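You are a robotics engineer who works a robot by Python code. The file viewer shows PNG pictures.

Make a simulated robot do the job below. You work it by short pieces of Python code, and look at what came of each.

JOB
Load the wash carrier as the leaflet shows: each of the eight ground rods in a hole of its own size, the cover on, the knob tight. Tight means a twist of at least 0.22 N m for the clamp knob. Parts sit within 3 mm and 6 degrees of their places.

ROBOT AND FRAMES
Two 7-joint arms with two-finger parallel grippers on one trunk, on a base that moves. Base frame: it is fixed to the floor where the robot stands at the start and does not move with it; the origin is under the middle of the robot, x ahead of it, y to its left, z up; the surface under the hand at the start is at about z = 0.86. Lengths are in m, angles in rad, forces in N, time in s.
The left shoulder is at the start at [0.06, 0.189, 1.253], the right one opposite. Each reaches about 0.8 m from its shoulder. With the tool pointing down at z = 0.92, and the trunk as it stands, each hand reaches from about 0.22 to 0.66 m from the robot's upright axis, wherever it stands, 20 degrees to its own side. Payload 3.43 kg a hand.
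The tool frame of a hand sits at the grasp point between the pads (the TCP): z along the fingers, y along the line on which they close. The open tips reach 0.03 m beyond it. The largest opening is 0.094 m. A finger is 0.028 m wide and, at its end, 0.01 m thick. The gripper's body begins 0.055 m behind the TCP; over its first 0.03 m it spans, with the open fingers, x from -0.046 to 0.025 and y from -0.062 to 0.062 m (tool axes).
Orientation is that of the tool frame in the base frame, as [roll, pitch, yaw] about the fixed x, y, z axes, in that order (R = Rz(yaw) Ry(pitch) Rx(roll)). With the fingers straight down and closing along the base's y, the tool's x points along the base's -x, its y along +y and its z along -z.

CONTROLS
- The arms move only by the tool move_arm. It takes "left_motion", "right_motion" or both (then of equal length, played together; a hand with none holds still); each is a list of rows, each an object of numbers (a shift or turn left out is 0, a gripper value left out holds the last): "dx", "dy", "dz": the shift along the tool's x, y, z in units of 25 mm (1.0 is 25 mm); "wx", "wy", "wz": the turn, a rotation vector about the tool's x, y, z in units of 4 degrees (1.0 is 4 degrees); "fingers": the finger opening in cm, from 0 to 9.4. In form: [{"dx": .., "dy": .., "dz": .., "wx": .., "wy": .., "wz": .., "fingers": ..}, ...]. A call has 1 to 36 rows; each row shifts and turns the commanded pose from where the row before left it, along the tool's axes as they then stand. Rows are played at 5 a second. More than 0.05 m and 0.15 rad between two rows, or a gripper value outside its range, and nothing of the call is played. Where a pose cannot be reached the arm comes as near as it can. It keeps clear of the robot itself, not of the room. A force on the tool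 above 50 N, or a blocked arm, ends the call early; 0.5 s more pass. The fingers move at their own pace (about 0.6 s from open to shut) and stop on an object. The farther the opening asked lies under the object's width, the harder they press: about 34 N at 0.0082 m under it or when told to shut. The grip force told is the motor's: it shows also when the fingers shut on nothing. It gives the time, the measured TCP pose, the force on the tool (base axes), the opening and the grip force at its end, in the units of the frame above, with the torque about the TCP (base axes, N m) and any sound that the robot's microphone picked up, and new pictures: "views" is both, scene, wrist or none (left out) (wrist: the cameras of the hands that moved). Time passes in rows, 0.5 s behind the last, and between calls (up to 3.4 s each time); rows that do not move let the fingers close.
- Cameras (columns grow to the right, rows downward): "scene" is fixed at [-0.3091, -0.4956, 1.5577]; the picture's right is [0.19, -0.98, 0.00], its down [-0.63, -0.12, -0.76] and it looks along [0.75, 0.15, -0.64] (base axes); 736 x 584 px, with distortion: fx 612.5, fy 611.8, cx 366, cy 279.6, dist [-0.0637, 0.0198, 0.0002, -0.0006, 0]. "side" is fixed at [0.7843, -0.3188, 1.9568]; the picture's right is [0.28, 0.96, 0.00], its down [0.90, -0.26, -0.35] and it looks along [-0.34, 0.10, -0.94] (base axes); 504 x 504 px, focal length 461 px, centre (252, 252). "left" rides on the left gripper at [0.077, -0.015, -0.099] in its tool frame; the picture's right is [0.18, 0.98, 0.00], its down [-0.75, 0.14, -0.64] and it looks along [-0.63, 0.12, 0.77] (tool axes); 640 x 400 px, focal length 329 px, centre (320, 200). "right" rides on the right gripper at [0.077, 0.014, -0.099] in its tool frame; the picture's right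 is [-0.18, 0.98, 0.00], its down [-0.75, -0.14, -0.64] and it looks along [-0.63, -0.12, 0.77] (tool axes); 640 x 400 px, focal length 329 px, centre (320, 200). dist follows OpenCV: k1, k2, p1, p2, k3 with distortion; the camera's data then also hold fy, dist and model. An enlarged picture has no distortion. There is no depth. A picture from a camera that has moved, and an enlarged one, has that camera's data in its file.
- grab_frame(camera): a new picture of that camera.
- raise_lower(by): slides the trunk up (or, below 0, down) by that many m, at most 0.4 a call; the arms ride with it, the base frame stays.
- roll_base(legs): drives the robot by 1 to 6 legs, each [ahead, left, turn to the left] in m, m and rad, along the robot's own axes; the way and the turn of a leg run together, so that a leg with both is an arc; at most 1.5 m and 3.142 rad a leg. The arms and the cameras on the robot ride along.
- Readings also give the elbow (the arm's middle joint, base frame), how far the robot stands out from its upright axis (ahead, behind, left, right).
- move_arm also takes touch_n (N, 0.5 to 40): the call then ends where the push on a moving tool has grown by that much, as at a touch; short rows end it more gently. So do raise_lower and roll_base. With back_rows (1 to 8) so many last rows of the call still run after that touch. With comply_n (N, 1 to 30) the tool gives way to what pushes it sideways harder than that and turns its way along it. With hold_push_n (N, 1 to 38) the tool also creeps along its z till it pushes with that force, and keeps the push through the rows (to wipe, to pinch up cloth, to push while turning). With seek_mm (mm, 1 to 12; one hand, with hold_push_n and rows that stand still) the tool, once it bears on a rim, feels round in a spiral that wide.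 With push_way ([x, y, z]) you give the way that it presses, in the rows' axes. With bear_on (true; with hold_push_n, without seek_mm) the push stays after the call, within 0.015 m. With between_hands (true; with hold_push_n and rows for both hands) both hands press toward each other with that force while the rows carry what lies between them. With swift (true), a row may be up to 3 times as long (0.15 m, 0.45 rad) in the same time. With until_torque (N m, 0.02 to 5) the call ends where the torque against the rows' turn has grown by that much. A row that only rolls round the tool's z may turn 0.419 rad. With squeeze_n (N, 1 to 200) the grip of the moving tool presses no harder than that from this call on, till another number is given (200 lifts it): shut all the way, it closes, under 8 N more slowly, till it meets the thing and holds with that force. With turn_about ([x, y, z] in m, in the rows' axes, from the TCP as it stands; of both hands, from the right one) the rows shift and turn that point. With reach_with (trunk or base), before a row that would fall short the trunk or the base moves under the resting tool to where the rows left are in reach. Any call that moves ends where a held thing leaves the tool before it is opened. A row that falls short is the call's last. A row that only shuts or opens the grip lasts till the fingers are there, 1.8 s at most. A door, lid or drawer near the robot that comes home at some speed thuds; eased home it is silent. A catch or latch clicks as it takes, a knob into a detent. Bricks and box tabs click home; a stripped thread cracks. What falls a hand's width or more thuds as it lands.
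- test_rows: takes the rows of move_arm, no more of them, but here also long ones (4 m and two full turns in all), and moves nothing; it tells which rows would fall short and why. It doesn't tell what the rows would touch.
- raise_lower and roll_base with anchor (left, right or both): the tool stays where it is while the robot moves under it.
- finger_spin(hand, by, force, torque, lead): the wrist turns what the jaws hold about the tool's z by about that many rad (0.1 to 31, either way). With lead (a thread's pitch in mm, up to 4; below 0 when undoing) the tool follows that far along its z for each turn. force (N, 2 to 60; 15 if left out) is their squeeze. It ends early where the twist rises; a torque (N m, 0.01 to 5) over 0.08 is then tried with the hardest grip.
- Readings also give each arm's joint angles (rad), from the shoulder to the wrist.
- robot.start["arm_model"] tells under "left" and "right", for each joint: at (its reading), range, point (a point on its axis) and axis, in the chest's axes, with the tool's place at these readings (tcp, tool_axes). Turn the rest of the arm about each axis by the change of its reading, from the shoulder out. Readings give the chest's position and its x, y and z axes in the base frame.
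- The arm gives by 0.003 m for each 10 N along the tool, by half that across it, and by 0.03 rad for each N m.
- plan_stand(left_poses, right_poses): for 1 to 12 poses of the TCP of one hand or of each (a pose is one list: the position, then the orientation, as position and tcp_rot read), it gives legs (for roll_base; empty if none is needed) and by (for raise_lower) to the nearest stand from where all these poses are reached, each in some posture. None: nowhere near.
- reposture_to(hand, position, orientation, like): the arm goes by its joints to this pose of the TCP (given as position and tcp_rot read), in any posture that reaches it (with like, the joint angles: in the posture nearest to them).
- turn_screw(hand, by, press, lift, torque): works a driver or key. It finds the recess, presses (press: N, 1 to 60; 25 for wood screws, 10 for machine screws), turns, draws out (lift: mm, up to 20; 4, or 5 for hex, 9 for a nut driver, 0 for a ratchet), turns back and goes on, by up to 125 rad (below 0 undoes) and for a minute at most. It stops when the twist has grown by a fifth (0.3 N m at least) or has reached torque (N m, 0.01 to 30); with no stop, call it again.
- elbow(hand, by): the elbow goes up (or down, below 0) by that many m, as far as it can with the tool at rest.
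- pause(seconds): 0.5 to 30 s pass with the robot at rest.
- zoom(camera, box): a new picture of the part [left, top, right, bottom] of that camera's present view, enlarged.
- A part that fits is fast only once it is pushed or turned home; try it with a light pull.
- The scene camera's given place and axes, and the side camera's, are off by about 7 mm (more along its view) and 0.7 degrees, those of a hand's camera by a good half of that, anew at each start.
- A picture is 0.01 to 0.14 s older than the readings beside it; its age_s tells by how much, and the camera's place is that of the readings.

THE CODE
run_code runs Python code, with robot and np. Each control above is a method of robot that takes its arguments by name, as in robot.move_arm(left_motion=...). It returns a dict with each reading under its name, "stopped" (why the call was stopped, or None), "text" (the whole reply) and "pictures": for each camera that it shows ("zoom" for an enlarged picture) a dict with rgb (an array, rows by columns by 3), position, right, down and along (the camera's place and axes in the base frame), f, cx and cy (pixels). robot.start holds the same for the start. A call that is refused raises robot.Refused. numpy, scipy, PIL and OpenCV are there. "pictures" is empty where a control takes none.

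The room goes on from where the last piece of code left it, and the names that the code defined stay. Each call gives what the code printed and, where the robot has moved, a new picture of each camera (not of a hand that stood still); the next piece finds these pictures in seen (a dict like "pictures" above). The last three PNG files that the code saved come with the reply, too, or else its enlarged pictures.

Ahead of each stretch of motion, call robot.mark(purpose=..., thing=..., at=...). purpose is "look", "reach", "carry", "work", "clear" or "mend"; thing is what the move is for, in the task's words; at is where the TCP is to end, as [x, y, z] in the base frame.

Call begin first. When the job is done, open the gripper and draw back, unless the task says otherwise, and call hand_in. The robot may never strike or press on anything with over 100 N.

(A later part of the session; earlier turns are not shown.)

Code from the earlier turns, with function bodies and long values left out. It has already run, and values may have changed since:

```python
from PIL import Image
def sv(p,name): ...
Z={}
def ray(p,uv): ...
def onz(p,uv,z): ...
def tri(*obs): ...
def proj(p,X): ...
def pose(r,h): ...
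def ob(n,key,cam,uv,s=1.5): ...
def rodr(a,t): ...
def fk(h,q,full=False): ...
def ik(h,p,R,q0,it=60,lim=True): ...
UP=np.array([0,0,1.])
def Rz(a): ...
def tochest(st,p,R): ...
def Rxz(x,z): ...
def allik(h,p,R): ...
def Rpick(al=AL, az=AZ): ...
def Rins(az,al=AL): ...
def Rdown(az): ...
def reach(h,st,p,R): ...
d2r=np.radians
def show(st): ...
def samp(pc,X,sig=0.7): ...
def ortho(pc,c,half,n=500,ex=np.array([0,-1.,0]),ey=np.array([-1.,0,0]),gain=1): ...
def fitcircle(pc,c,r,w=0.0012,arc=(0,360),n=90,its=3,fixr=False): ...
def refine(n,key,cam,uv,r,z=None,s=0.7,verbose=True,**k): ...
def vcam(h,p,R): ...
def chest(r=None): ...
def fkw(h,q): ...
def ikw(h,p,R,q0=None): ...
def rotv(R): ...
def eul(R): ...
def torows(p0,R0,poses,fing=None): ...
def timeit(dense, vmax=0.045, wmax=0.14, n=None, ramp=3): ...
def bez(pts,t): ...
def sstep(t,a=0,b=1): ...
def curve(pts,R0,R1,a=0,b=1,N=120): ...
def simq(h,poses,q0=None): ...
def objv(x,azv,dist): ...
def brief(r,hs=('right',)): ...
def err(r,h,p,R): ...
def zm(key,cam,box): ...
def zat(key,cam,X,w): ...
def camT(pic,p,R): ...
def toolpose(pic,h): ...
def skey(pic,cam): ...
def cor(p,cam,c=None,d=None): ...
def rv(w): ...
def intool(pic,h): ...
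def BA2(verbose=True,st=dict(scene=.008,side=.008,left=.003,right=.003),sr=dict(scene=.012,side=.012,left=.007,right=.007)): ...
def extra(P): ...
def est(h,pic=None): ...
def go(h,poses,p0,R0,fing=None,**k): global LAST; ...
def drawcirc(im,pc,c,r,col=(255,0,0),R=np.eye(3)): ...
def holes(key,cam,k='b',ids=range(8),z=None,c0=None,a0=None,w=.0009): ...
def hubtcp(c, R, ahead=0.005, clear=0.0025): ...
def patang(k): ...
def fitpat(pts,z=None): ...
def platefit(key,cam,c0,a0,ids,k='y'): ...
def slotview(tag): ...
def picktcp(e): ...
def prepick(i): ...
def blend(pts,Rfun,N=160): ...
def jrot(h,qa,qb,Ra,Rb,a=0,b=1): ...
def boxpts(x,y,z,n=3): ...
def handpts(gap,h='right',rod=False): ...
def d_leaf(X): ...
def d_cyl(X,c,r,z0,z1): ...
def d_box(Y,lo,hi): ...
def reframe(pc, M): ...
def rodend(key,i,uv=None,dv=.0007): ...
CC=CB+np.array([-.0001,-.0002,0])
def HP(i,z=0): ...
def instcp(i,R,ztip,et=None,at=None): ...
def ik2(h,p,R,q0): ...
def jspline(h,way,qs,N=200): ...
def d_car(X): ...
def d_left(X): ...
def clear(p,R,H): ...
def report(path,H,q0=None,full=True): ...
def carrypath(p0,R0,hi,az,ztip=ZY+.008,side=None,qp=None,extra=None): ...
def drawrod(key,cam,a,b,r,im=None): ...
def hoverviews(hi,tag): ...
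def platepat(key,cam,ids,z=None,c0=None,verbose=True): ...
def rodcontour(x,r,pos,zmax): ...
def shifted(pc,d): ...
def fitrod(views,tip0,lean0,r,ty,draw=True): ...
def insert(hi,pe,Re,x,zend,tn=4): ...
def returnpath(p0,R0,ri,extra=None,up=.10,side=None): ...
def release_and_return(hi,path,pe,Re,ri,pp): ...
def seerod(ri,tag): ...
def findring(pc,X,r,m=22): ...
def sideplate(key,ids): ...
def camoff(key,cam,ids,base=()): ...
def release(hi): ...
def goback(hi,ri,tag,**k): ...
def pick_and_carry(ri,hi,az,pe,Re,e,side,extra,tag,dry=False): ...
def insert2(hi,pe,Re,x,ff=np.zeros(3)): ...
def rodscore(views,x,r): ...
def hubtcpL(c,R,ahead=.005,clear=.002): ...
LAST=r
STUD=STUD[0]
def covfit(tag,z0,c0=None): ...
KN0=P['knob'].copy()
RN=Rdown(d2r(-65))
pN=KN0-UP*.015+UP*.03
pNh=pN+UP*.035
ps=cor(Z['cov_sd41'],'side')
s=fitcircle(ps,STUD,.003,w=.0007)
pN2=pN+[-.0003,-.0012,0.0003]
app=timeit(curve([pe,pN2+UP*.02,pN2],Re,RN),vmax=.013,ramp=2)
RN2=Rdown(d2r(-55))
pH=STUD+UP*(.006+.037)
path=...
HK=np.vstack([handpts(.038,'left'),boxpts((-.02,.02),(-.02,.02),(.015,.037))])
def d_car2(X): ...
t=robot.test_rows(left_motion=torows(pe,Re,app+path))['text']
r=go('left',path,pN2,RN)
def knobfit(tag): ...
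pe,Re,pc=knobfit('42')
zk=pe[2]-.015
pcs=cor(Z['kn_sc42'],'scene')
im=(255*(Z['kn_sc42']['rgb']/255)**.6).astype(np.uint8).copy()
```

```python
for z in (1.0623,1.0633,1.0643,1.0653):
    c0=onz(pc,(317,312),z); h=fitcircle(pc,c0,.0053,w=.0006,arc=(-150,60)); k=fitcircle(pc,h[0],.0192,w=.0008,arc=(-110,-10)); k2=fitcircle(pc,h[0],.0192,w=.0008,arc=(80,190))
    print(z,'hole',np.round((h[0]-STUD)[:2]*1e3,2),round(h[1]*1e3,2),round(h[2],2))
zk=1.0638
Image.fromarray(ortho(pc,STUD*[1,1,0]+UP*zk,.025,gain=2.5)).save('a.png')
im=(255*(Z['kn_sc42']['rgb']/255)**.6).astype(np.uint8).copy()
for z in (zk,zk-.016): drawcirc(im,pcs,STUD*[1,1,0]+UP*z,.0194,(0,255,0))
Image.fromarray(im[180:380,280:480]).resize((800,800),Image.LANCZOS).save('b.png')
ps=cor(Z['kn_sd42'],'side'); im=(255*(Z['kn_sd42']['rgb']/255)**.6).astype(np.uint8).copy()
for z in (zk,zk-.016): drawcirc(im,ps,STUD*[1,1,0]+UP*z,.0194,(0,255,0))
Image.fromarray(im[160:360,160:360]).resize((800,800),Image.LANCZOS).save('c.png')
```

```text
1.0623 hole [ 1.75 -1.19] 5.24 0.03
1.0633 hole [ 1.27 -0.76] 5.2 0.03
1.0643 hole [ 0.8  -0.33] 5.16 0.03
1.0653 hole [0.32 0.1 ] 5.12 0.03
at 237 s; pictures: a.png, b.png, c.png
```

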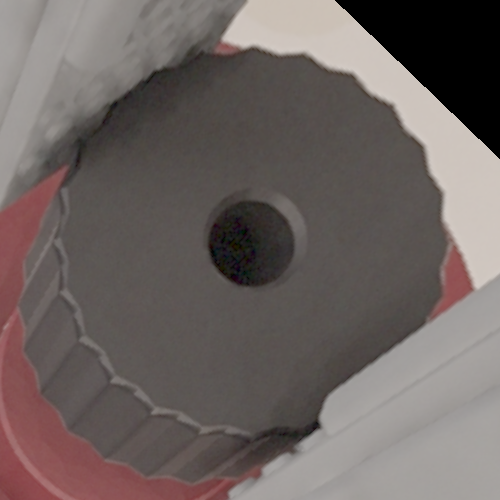

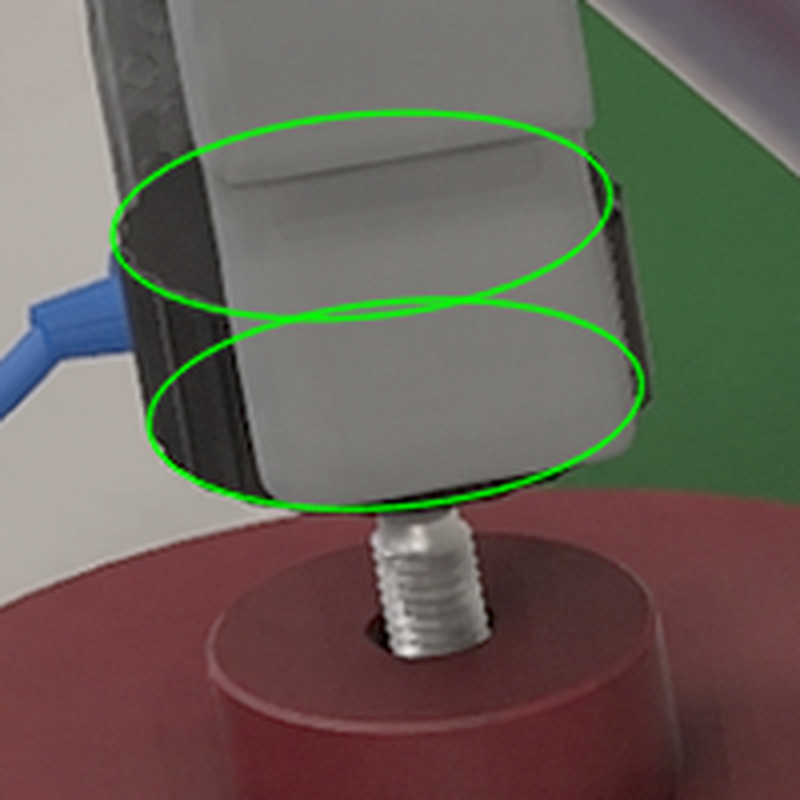

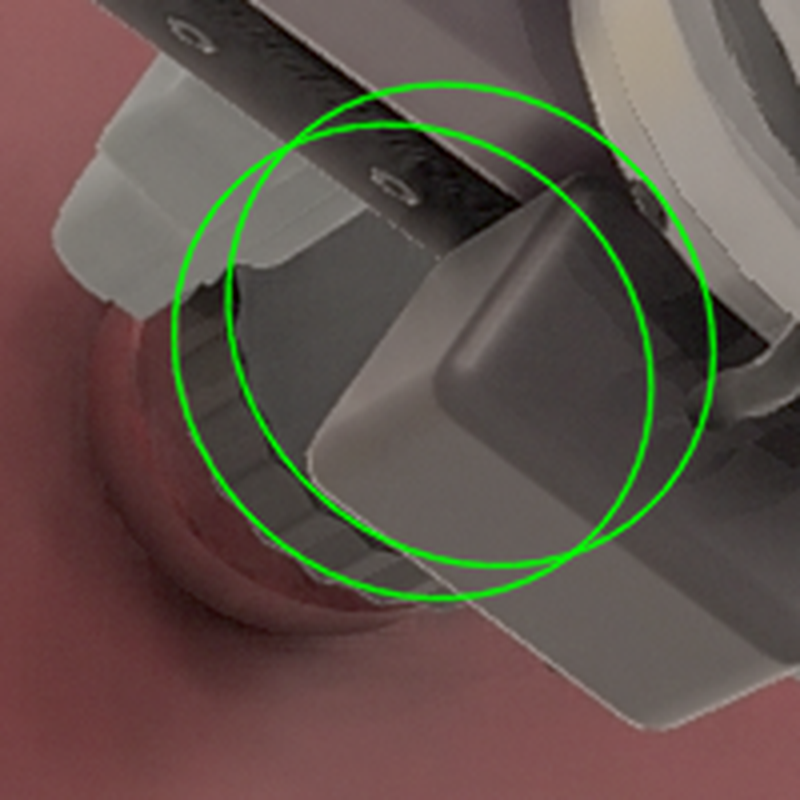

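```python
c=np.array([-.0008,.0001,0]); R1=rv(np.cross(Re[:,2],-UP)*.5)@Re; pr0=pose(LAST,'left')[0]
sh=(Re-R1)@[0,0,.04]
poses=[(pe+c+sh-UP*.002,R1)]+[(pe+c+sh-UP*z,R1) for z in (.0045,.007,.0095,.012)]
robot.mark(purpose='carry',thing='clamp knob',at=poses[2][0].tolist())
r=go('left',poses,pe,Re,touch_n=4); print('moved',(pose(r,'left')[0]-pr0)*1e3)
def scview(tag,zk=None):
    zat('kn_sc'+tag,'scene',STUD,123); im=(255*(Z['kn_sc'+tag]['rgb']/255)**.6).astype(np.uint8).copy()
    if zk:
        for z in (zk,zk-.016): drawcirc(im,cor(Z['kn_sc'+tag],'scene'),STUD*[1,1,0]+UP*z,.0194,(0,255,0))
    Image.fromarray(im[200:480,240:520]).resize((840,840),Image.LANCZOS).save('a.png')
scview('43',1.0638+(pose(r,'left')[0]-pr0)[2])
```

```text
t 238.8 stopped: stopped in row 5 (left hand): the force on the tool changed by as much as was asked; the commanded pose now lies on the row's line, as far along as the tool got
left p [0.6995, 0.0004, 1.0739] rot [-3.141, 0.002, 2.178] F [-0.9, -0.6, 0.5] T [0.01, 0.0, -0.01] gap 0.0385 grip 34.2 q [ 10.  27.  11. 114.   0.  28.  -9.]
  | left joints allow a turn about the tool's z of: [2.793, -3.142]
  | stopped in row 5 (left hand): the force on the tool changed by as much as was asked; the commanded pose now lies on the row's line, as far along as the tool got
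moved [-0.6 -0.3 -8.2]
at 239 s; pictures: scene, left, side, a.png
```

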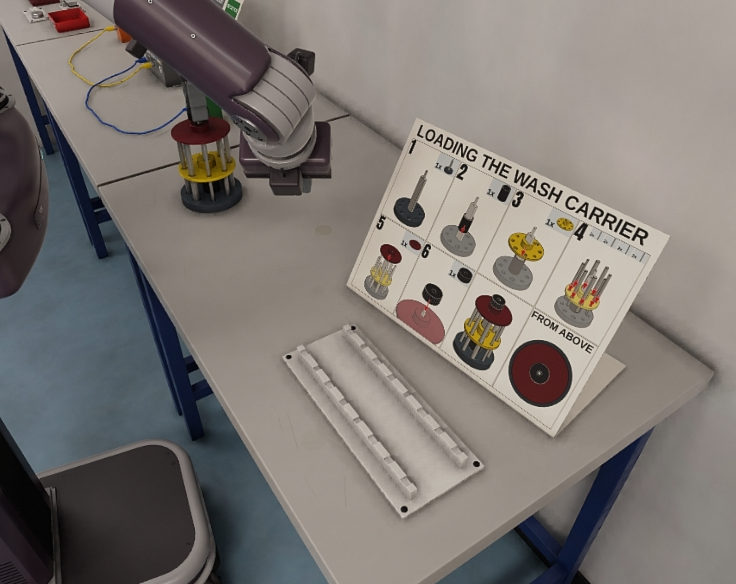

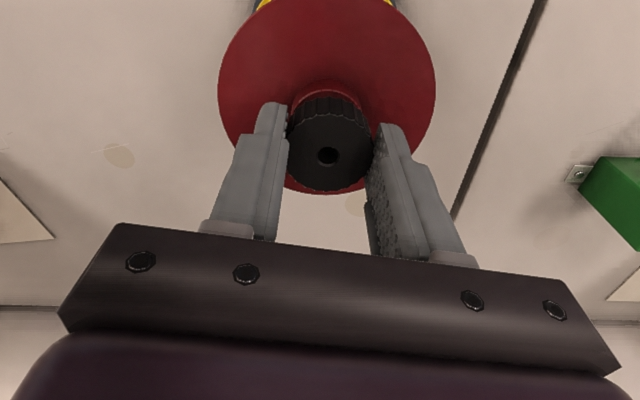

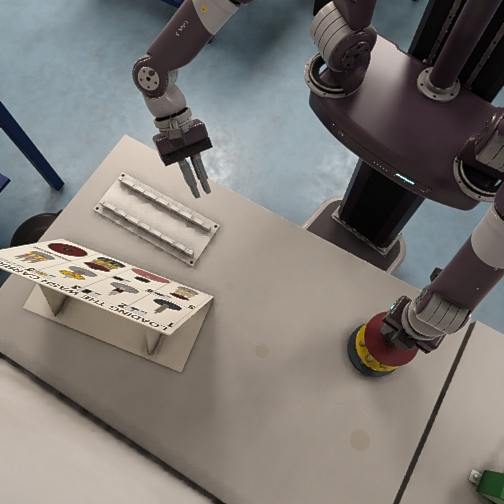

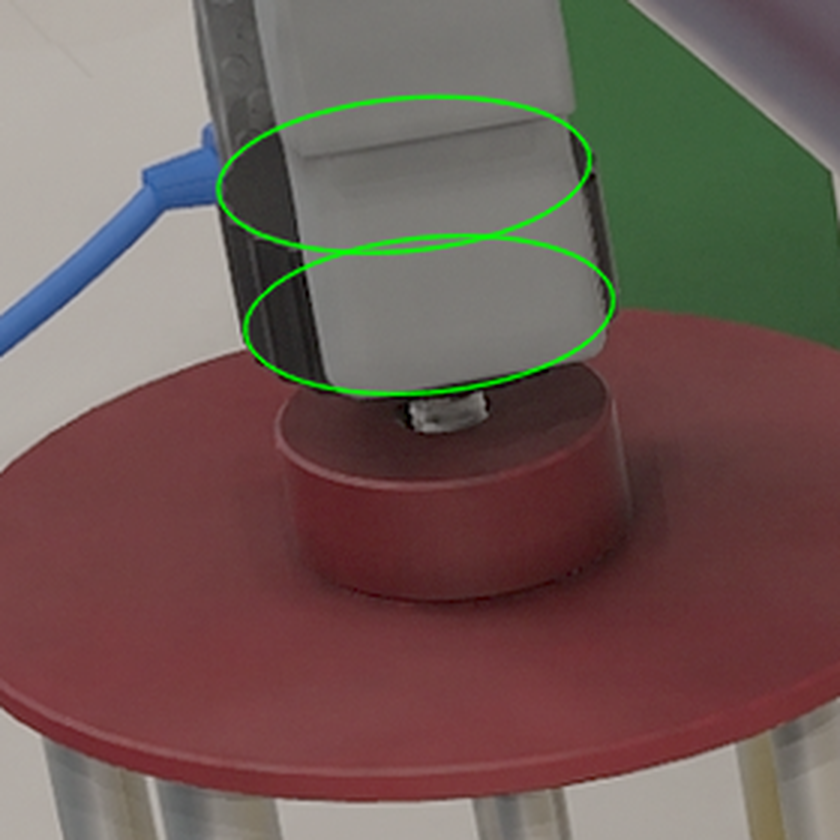

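```python
pr0=pose(LAST,'left')[0]
zat('ref_sc','scene',CC+UP*.93,123)
robot.mark(purpose='work',thing='clamp knob',at=(pr0-UP*.005).tolist())
r=robot.finger_spin(hand='left',by=31,force=15,torque=0.08,lead=1.25); LAST=r; brief(r,('left',)); d=pose(r,'left')[0]-pr0; print('moved',d*1e3)
scview('44',1.0504)
zat('now_sc','scene',CC+UP*.93,123); Image.fromarray(np.hstack([Z['ref_sc']['rgb'],Z['now_sc']['rgb']])).save('b.png')
```

```text
t 298.0 stopped: None
left p [0.6998, -0.0011, 1.0702] rot [-3.13, 0.01, -0.271] F [-0.3, 0.2, 0.1] T [-0.01, 0.0, -0.02] gap 0.0588 grip 0.0 q [  10.   19.   28.  103.   -1.   32. -148.]
  | fingers rolled: 18.151
  | strokes: 7
moved [ 0.3 -1.5 -3.7]
at 298 s; pictures: scene, left, side, a.png, b.png
```

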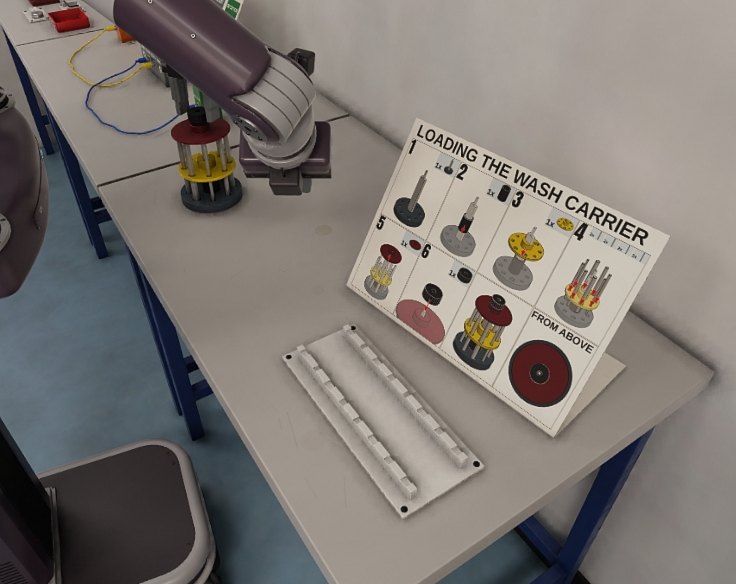

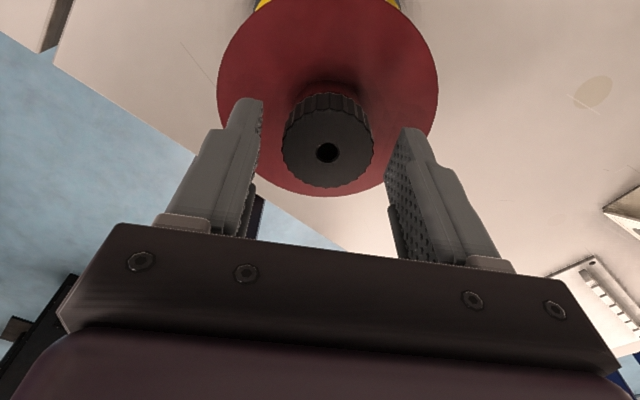

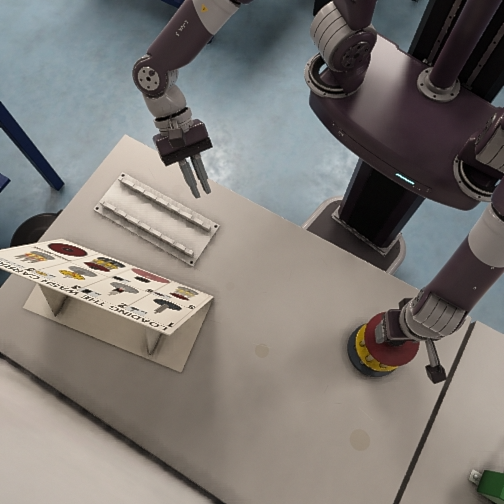

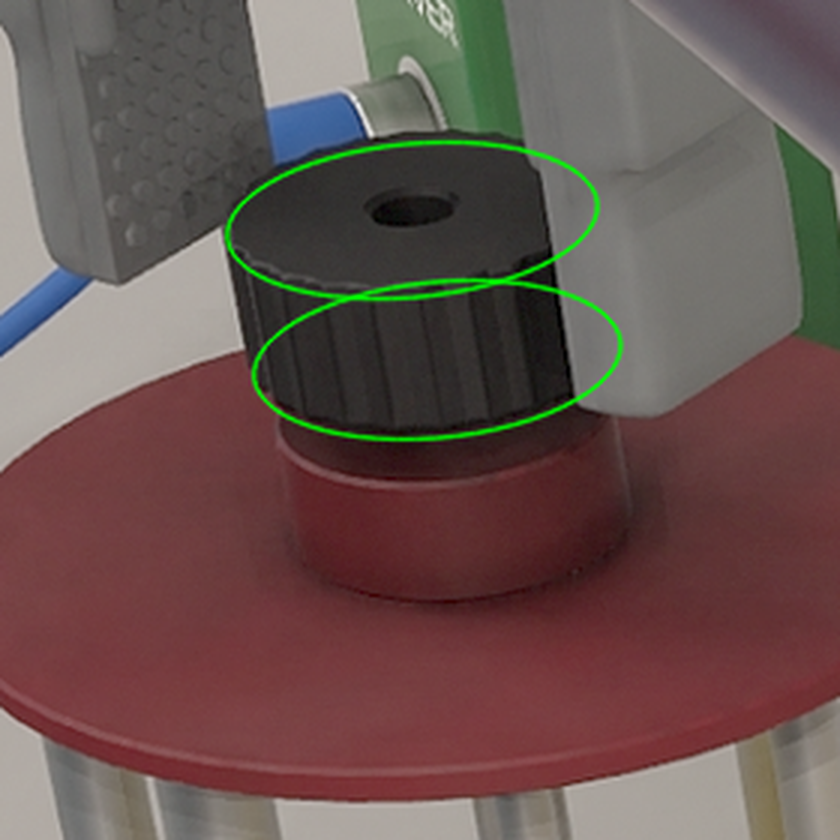

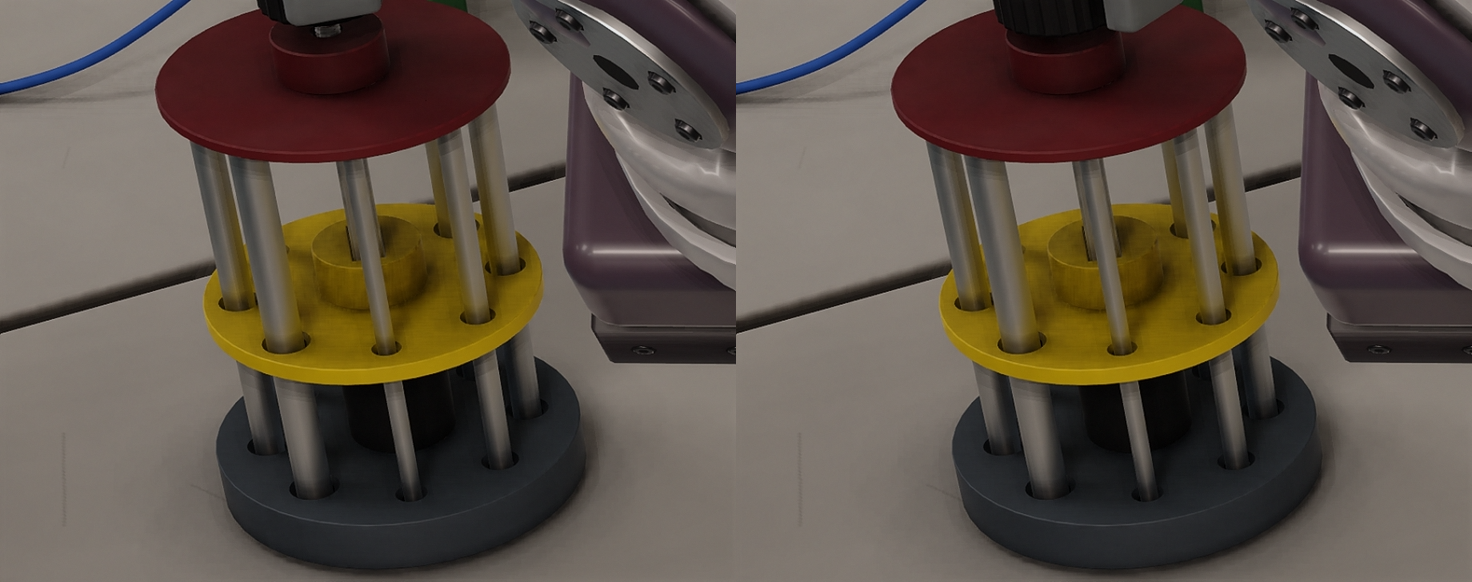

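```python
print(r['text'][-300:]); pr0=pose(LAST,'left')[0]
robot.mark(purpose='work',thing='clamp knob',at=(pr0-UP*.0013).tolist())
r=robot.finger_spin(hand='left',by=13,force=15,torque=0.08,lead=1.25); LAST=r; brief(r,('left',)); d=pose(r,'left')[0]-pr0; print('moved',d*1e3)
scview('45',1.0504)
zat('now_sc','scene',CC+UP*.93,123); Image.fromarray(np.hstack([Z['ref_sc']['rgb'],Z['now_sc']['rgb']])).save('b.png')
```

```text
]
trunk travel left (down, up): [-0.827, 0.163]
robot x, y, heading: [0.2651, 0.2032, -0.988]
stands out: [0.491, 0.243, 0.336, 0.411]
chest position: [0.2652, 0.2042, 1.2546]
chest axes: [[0.5525, -0.8335, -0.0015], [0.8335, 0.5525, 0.0002], [0.0007, -0.0013, 1.0]]
fingers rolled: 18.151
strokes: 7
t 342.3 stopped: the twist at the wrist rose to the torque asked for
left p [0.7, -0.0008, 1.0707] rot [3.128, -0.006, -2.864] F [0.0, -0.4, 0.5] T [-0.01, 0.0, -0.04] gap 0.0598 grip 0.1 q [ 10.  17.  30. 101.   0.  32.  62.]
  | fingers rolled: 6.772
  | strokes: 5
  | stopped: the twist at the wrist rose to the torque asked for
moved [0.2 0.3 0.5]
at 342 s; pictures: scene, left, side, a.png, b.png
```

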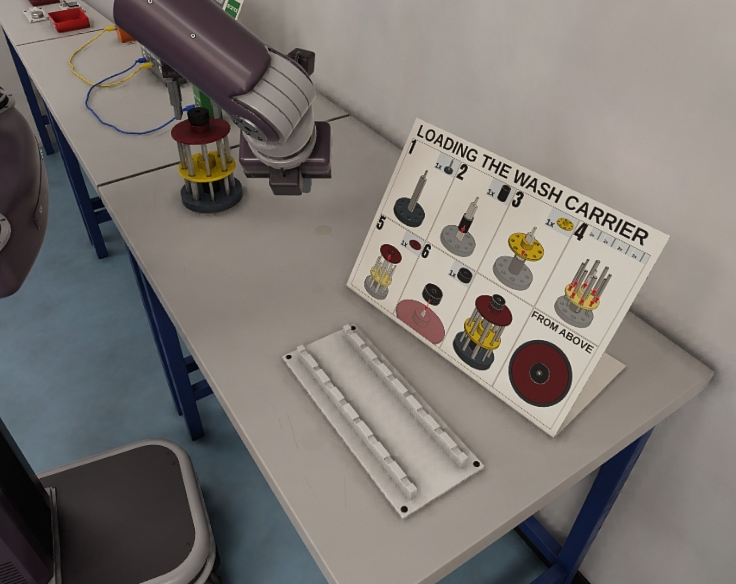

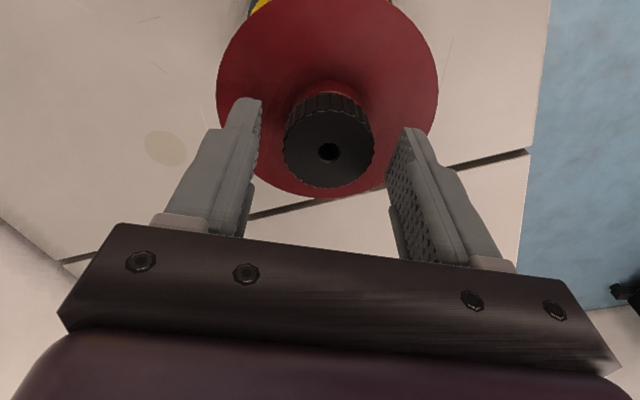

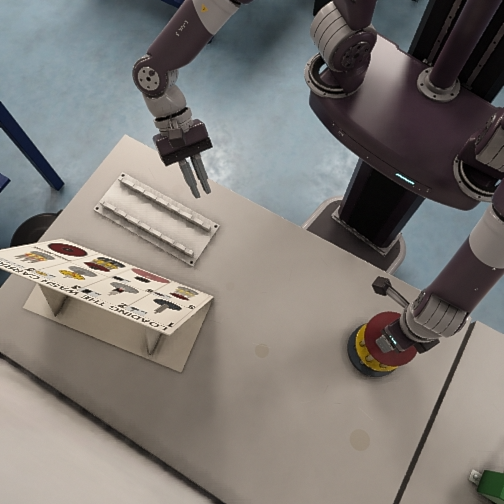

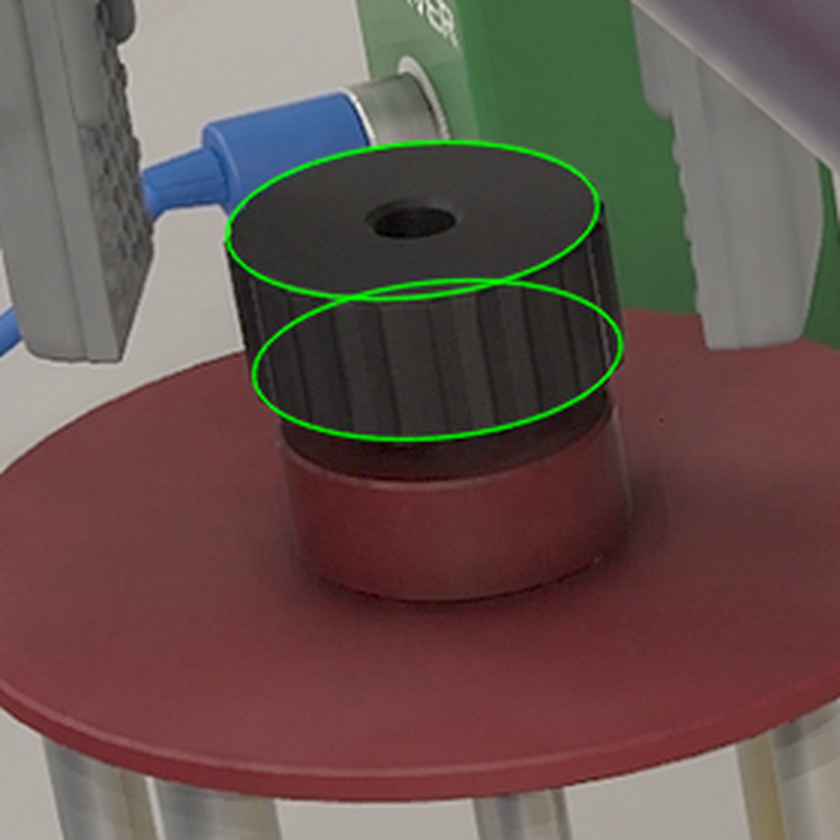

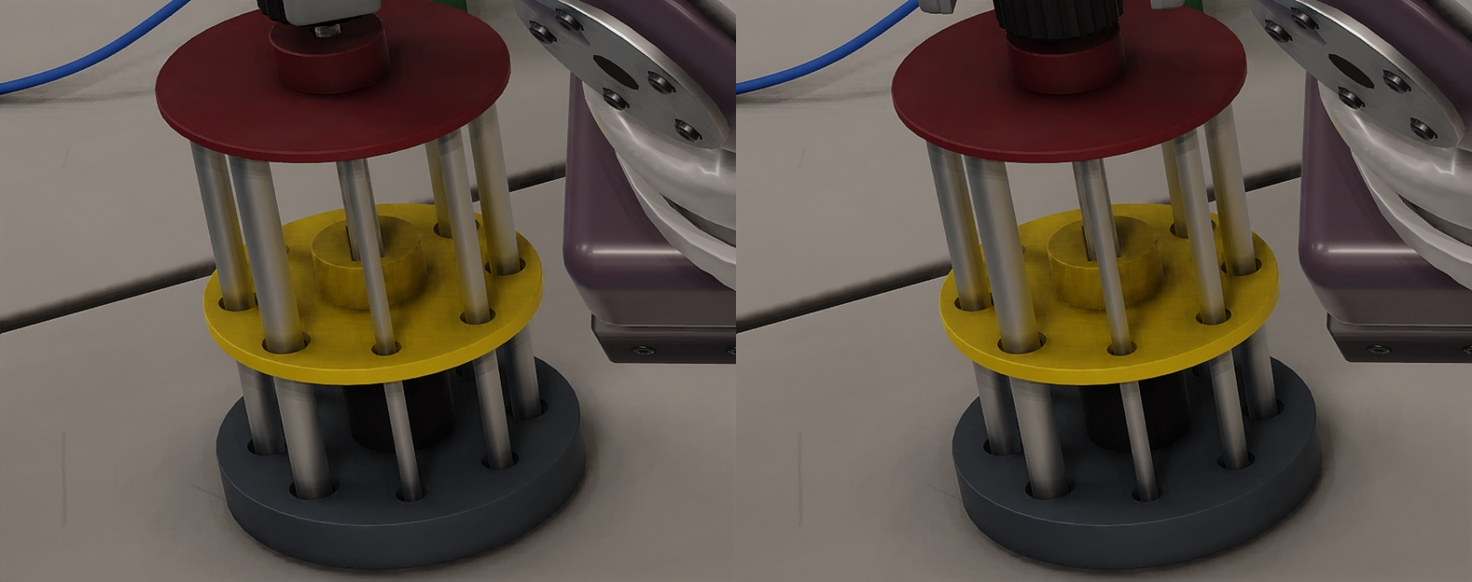

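```python
zm('kn_L45','left',[180,10,480,198]); pc=cor(Z['kn_L45'],'left'); pe,Re=est('left')
a=fitcircle(pc,STUD*[1,1,0]+[-.0005,0,1.0144],.0559,w=.003,arc=(-100,130),its=5); c=pc['position']+(a[0]-pc['position'])*.0559/a[1]; dz=c[2]-1.0144
h=fitcircle(pc,onz(pc,(317,302),1.0504+dz),.0052,w=.0006); print('cover',a,dz,'knob',h)
off=(h[0]-(pe+Re@[0,0,.02]))*[1,1,0]; print('knob rel tool axis',off*1e3,'tool z',Re[:,2],'tips below knob top',1.0504+dz-(pe[2]-.03))
```

```text
cover (array([ 0.7009, -0.0009,  1.0144]), np.float64(0.05576160387694474), np.float64(0.029403829399620798)) -0.000389906827037656 knob (array([ 0.702 , -0.0006,  1.05  ]), np.float64(0.005024879994046216), np.float64(0.06275798039981567))
knob rel tool axis [ 1.0616  0.4803 -0.    ] tool z [-0.0092  0.0118 -0.9999] tips below knob top 0.008532890217089806
at 342 s; pictures: 443_zoom.png
```

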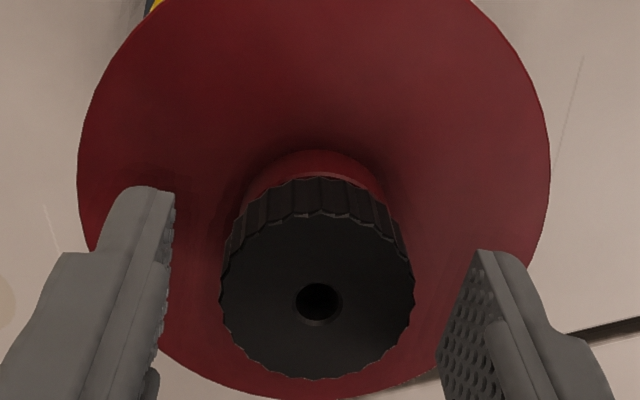

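```python
R1=rv(np.cross(Re[:,2],-UP))@Re; p1=pe+(Re-R1)@[0,0,.02]+off*.7-UP*.005
robot.mark(purpose='work',thing='clamp knob',at=p1.tolist())
r=go('left',[(p1,R1),(p1,R1),(p1,R1)],pe,Re,[4.8,None,0],squeeze_n=200); assert .035<r['left_finger_gap']<.041
y0=pose(r,'left')[1]
r=robot.move_arm(left_motion=[{}]*5+[{'wz':0.2}]*20,hold_push_n=12,until_torque=0.28); LAST=r; brief(r,('left',))
print('turned deg',np.degrees(rotv(y0.T@pose(r,'left')[1])))
zat('now_sc','scene',CC+UP*.93,123); Image.fromarray(np.hstack([Z['ref_sc']['rgb'],Z['now_sc']['rgb']])).save('b.png')
```

```text
t 343.7 stopped: None
left p [0.7009, -0.0001, 1.0647] rot [-3.139, 0.0, -2.867] F [-1.1, 0.2, 0.4] T [-0.02, 0.0, 0.01] gap 0.0386 grip 33.6 q [ 10.  17.  31. 101.   0.  30.  62.]
  | left joints allow a turn about the tool's z of: [4.014, -1.92]
t 349.5 stopped: None
left p [0.7009, -0.0003, 1.0647] rot [-3.139, -0.001, -3.138] F [0.3, 1.8, 11.5] T [0.03, 0.08, 0.13] gap 0.0386 grip 34.2 q [ 10.  18.  31. 101.   0.  30.  46.]
  | left joints allow a turn about the tool's z of: [3.665, -2.094]
turned deg [-0.0078  0.0972 15.527 ]
at 349 s; pictures: scene, left, side, b.png
```

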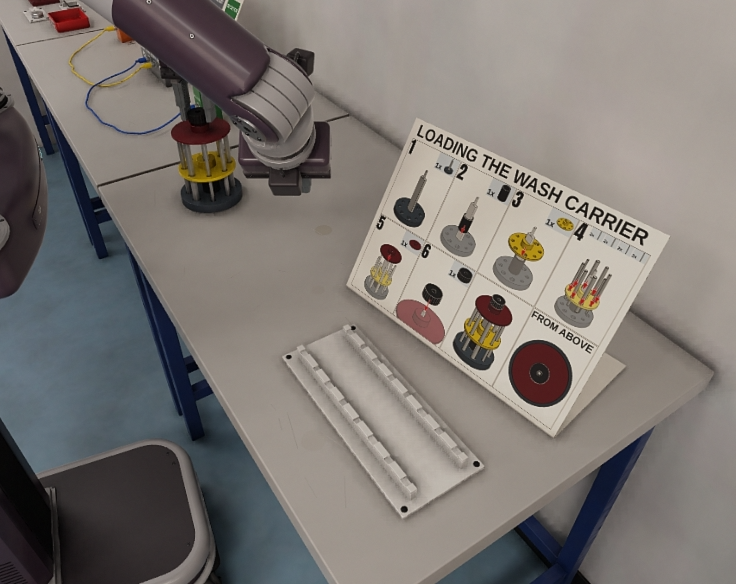

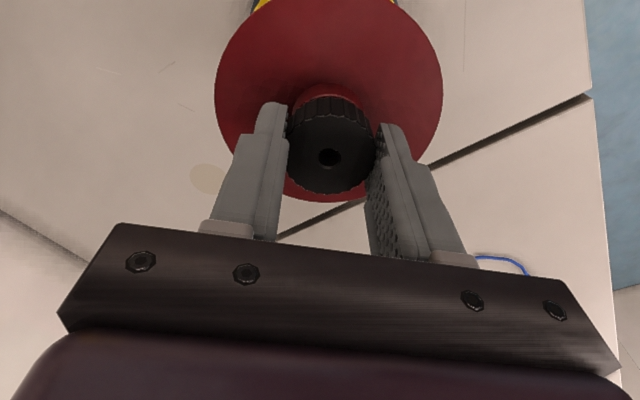

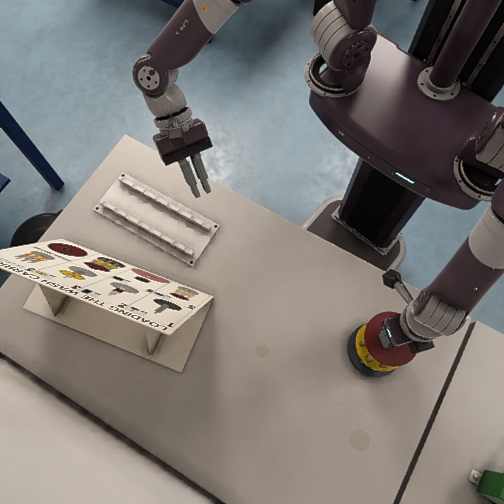

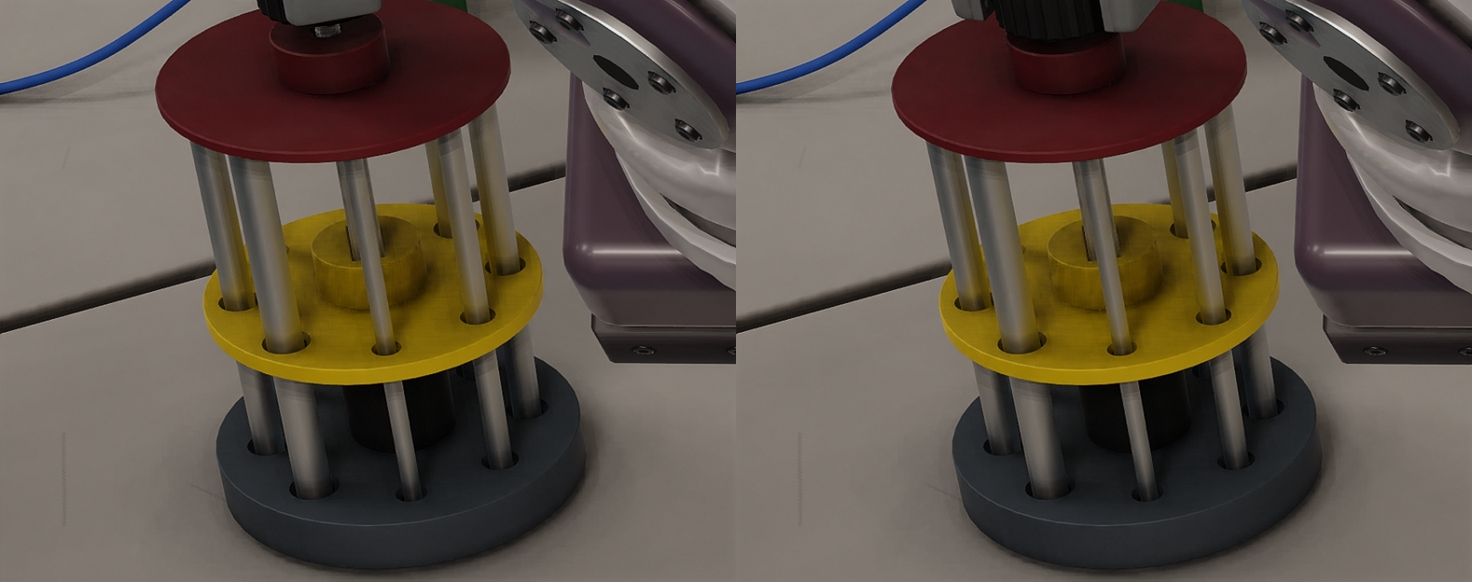

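```python
zm('kA','left',[270,90,390,165])
r=robot.move_arm(left_motion=[{'wz':0.4}]*36,hold_push_n=12,until_torque=0.19); LAST=r; brief(r,('left',))
print('turned deg',np.degrees(rotv(y0.T@pose(r,'left')[1])))
zm('kB','left',[270,90,390,165]); Image.fromarray((255*(np.hstack([Z['kA']['rgb'],Z['kB']['rgb']])/255)**.5).astype(np.uint8)).save('a.png')
zat('now_sc','scene',CC+UP*.93,123); Image.fromarray(np.hstack([Z['ref_sc']['rgb'],Z['now_sc']['rgb']])).save('b.png')
```

```text
t 357.4 stopped: None
left p [0.7003, -0.0012, 1.0662] rot [-3.135, 0.001, 2.149] F [-1.0, 0.9, 11.0] T [0.03, 0.03, 0.3] gap 0.0386 grip 33.4 q [ 10.  18.  31. 101.   1.  30. -11.]
  | left joints allow a turn about the tool's z of: [2.793, -3.142]
turned deg [ 0.234   0.284  72.6039]
at 357 s; pictures: scene, left, side, a.png, b.png
```

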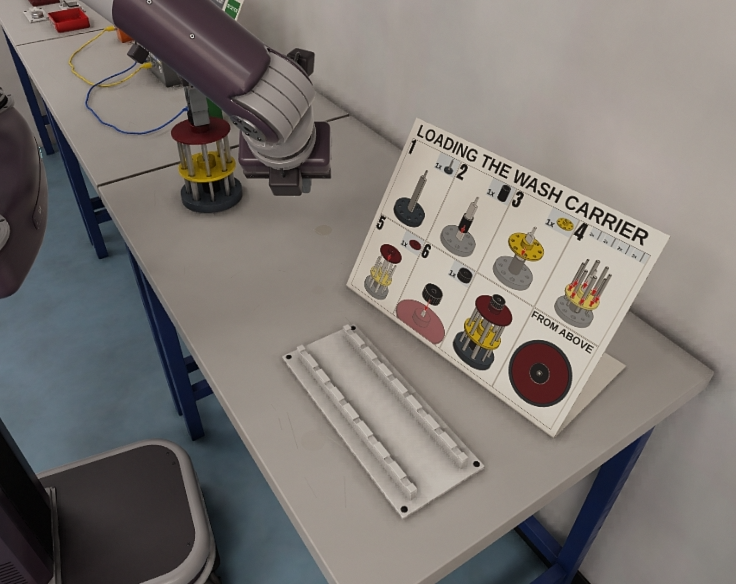

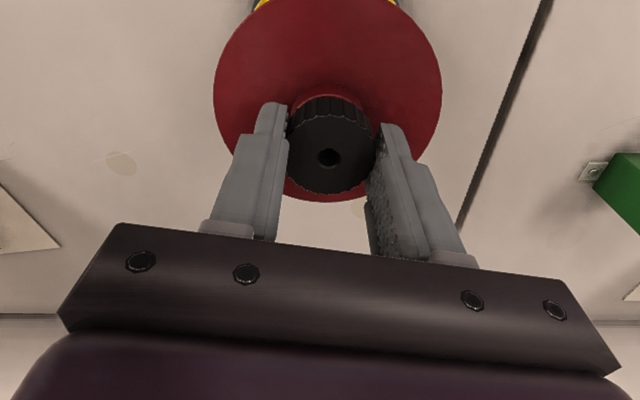

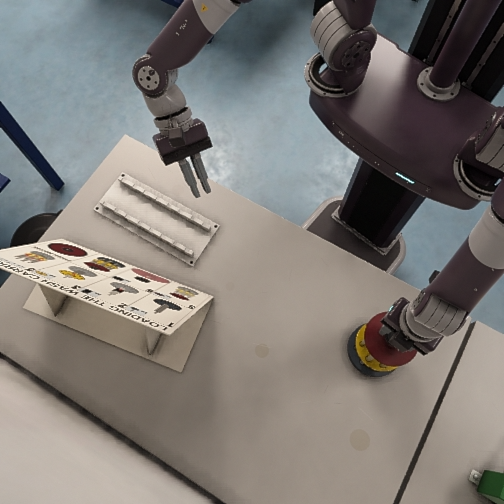

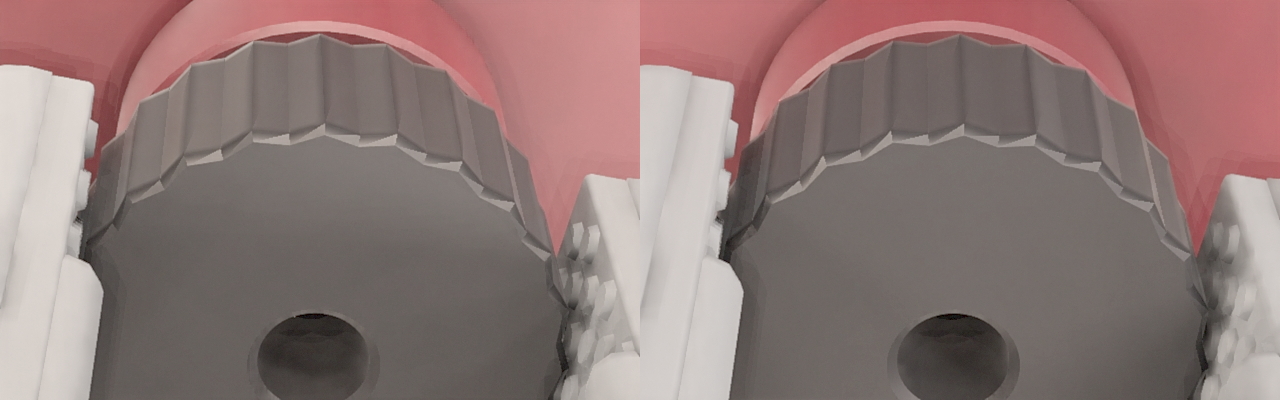

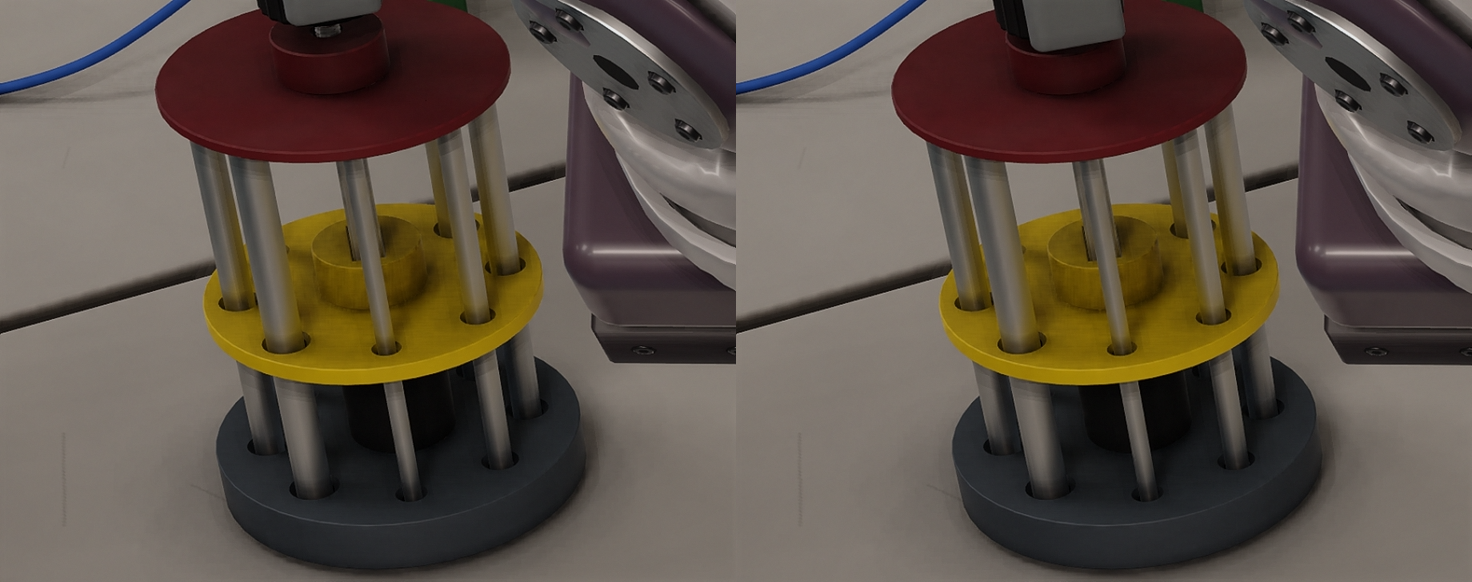

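```python
for k in range(2):
    r=robot.pause(seconds=0.5); LAST=r; print(r['left_wrist_torque'],r['left_contact_force'])
print(r['text'][-200:])
```

```text
[0.07, 0.1, 0.14] [0.0, -0.1, 11.0]
[0.04, 0.08, 0.11] [-0.3, -0.1, 10.2]
g: [0.2652, 0.2032, -0.988]
stands out: [0.49, 0.243, 0.298, 0.412]
chest position: [0.2639, 0.2047, 1.2545]
chest axes: [[0.5525, -0.8335, -0.0006], [0.8335, 0.5525, 0.0008], [-0.0003, -0.0009, 1.0]]
at 358 s; pictures: scene, side
```

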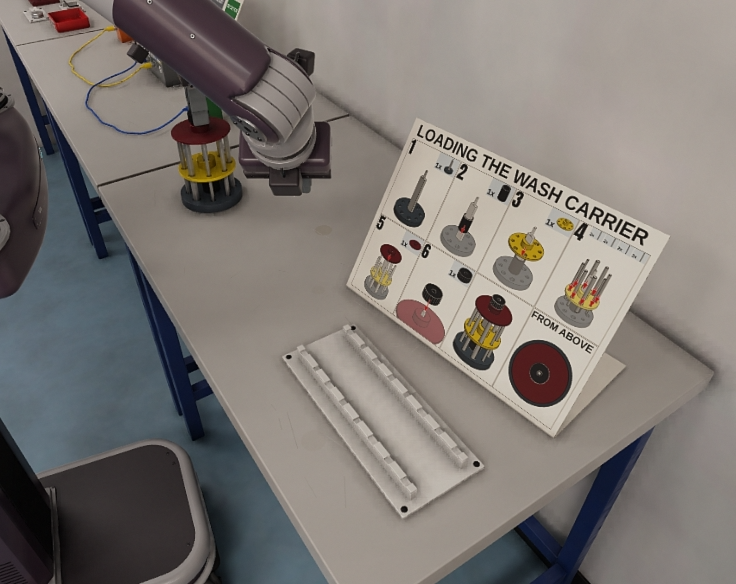

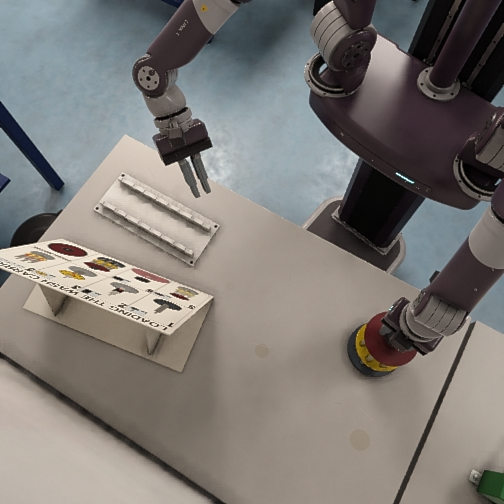

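```python
r=robot.move_arm(left_motion=[{'wz':0.3}]*8,hold_push_n=12,until_torque=0.24); LAST=r; brief(r,('left',))
print('turned deg',np.degrees(rotv(y0.T@pose(r,'left')[1])))
zm('kC','left',[270,90,390,165]); Image.fromarray((255*(np.hstack([Z['kB']['rgb'],Z['kC']['rgb']])/255)**.5).astype(np.uint8)).save('a.png')
zat('now_sc','scene',CC+UP*.93,123); Image.fromarray(np.hstack([Z['ref_sc']['rgb'],Z['now_sc']['rgb']])).save('b.png')
```

```text
t 361.7 stopped: stopped in row 8 (left hand): the torque grew by the amount asked; the commanded pose is now the measured one
left p [0.7003, -0.0012, 1.0662] rot [-3.135, 0.003, 2.01] F [-0.6, 0.6, 1.3] T [0.01, 0.03, -0.07] gap 0.0386 grip 34.4 q [ 10.  17.  31. 101.   1.  30. -19.]
  | left joints allow a turn about the tool's z of: [2.618, -3.316]
  | stopped in row 8 (left hand): the torque grew by the amount asked; the commanded pose is now the measured one
turned deg [ 0.311   0.2274 80.5683]
at 362 s; pictures: scene, left, side, a.png, b.png
```

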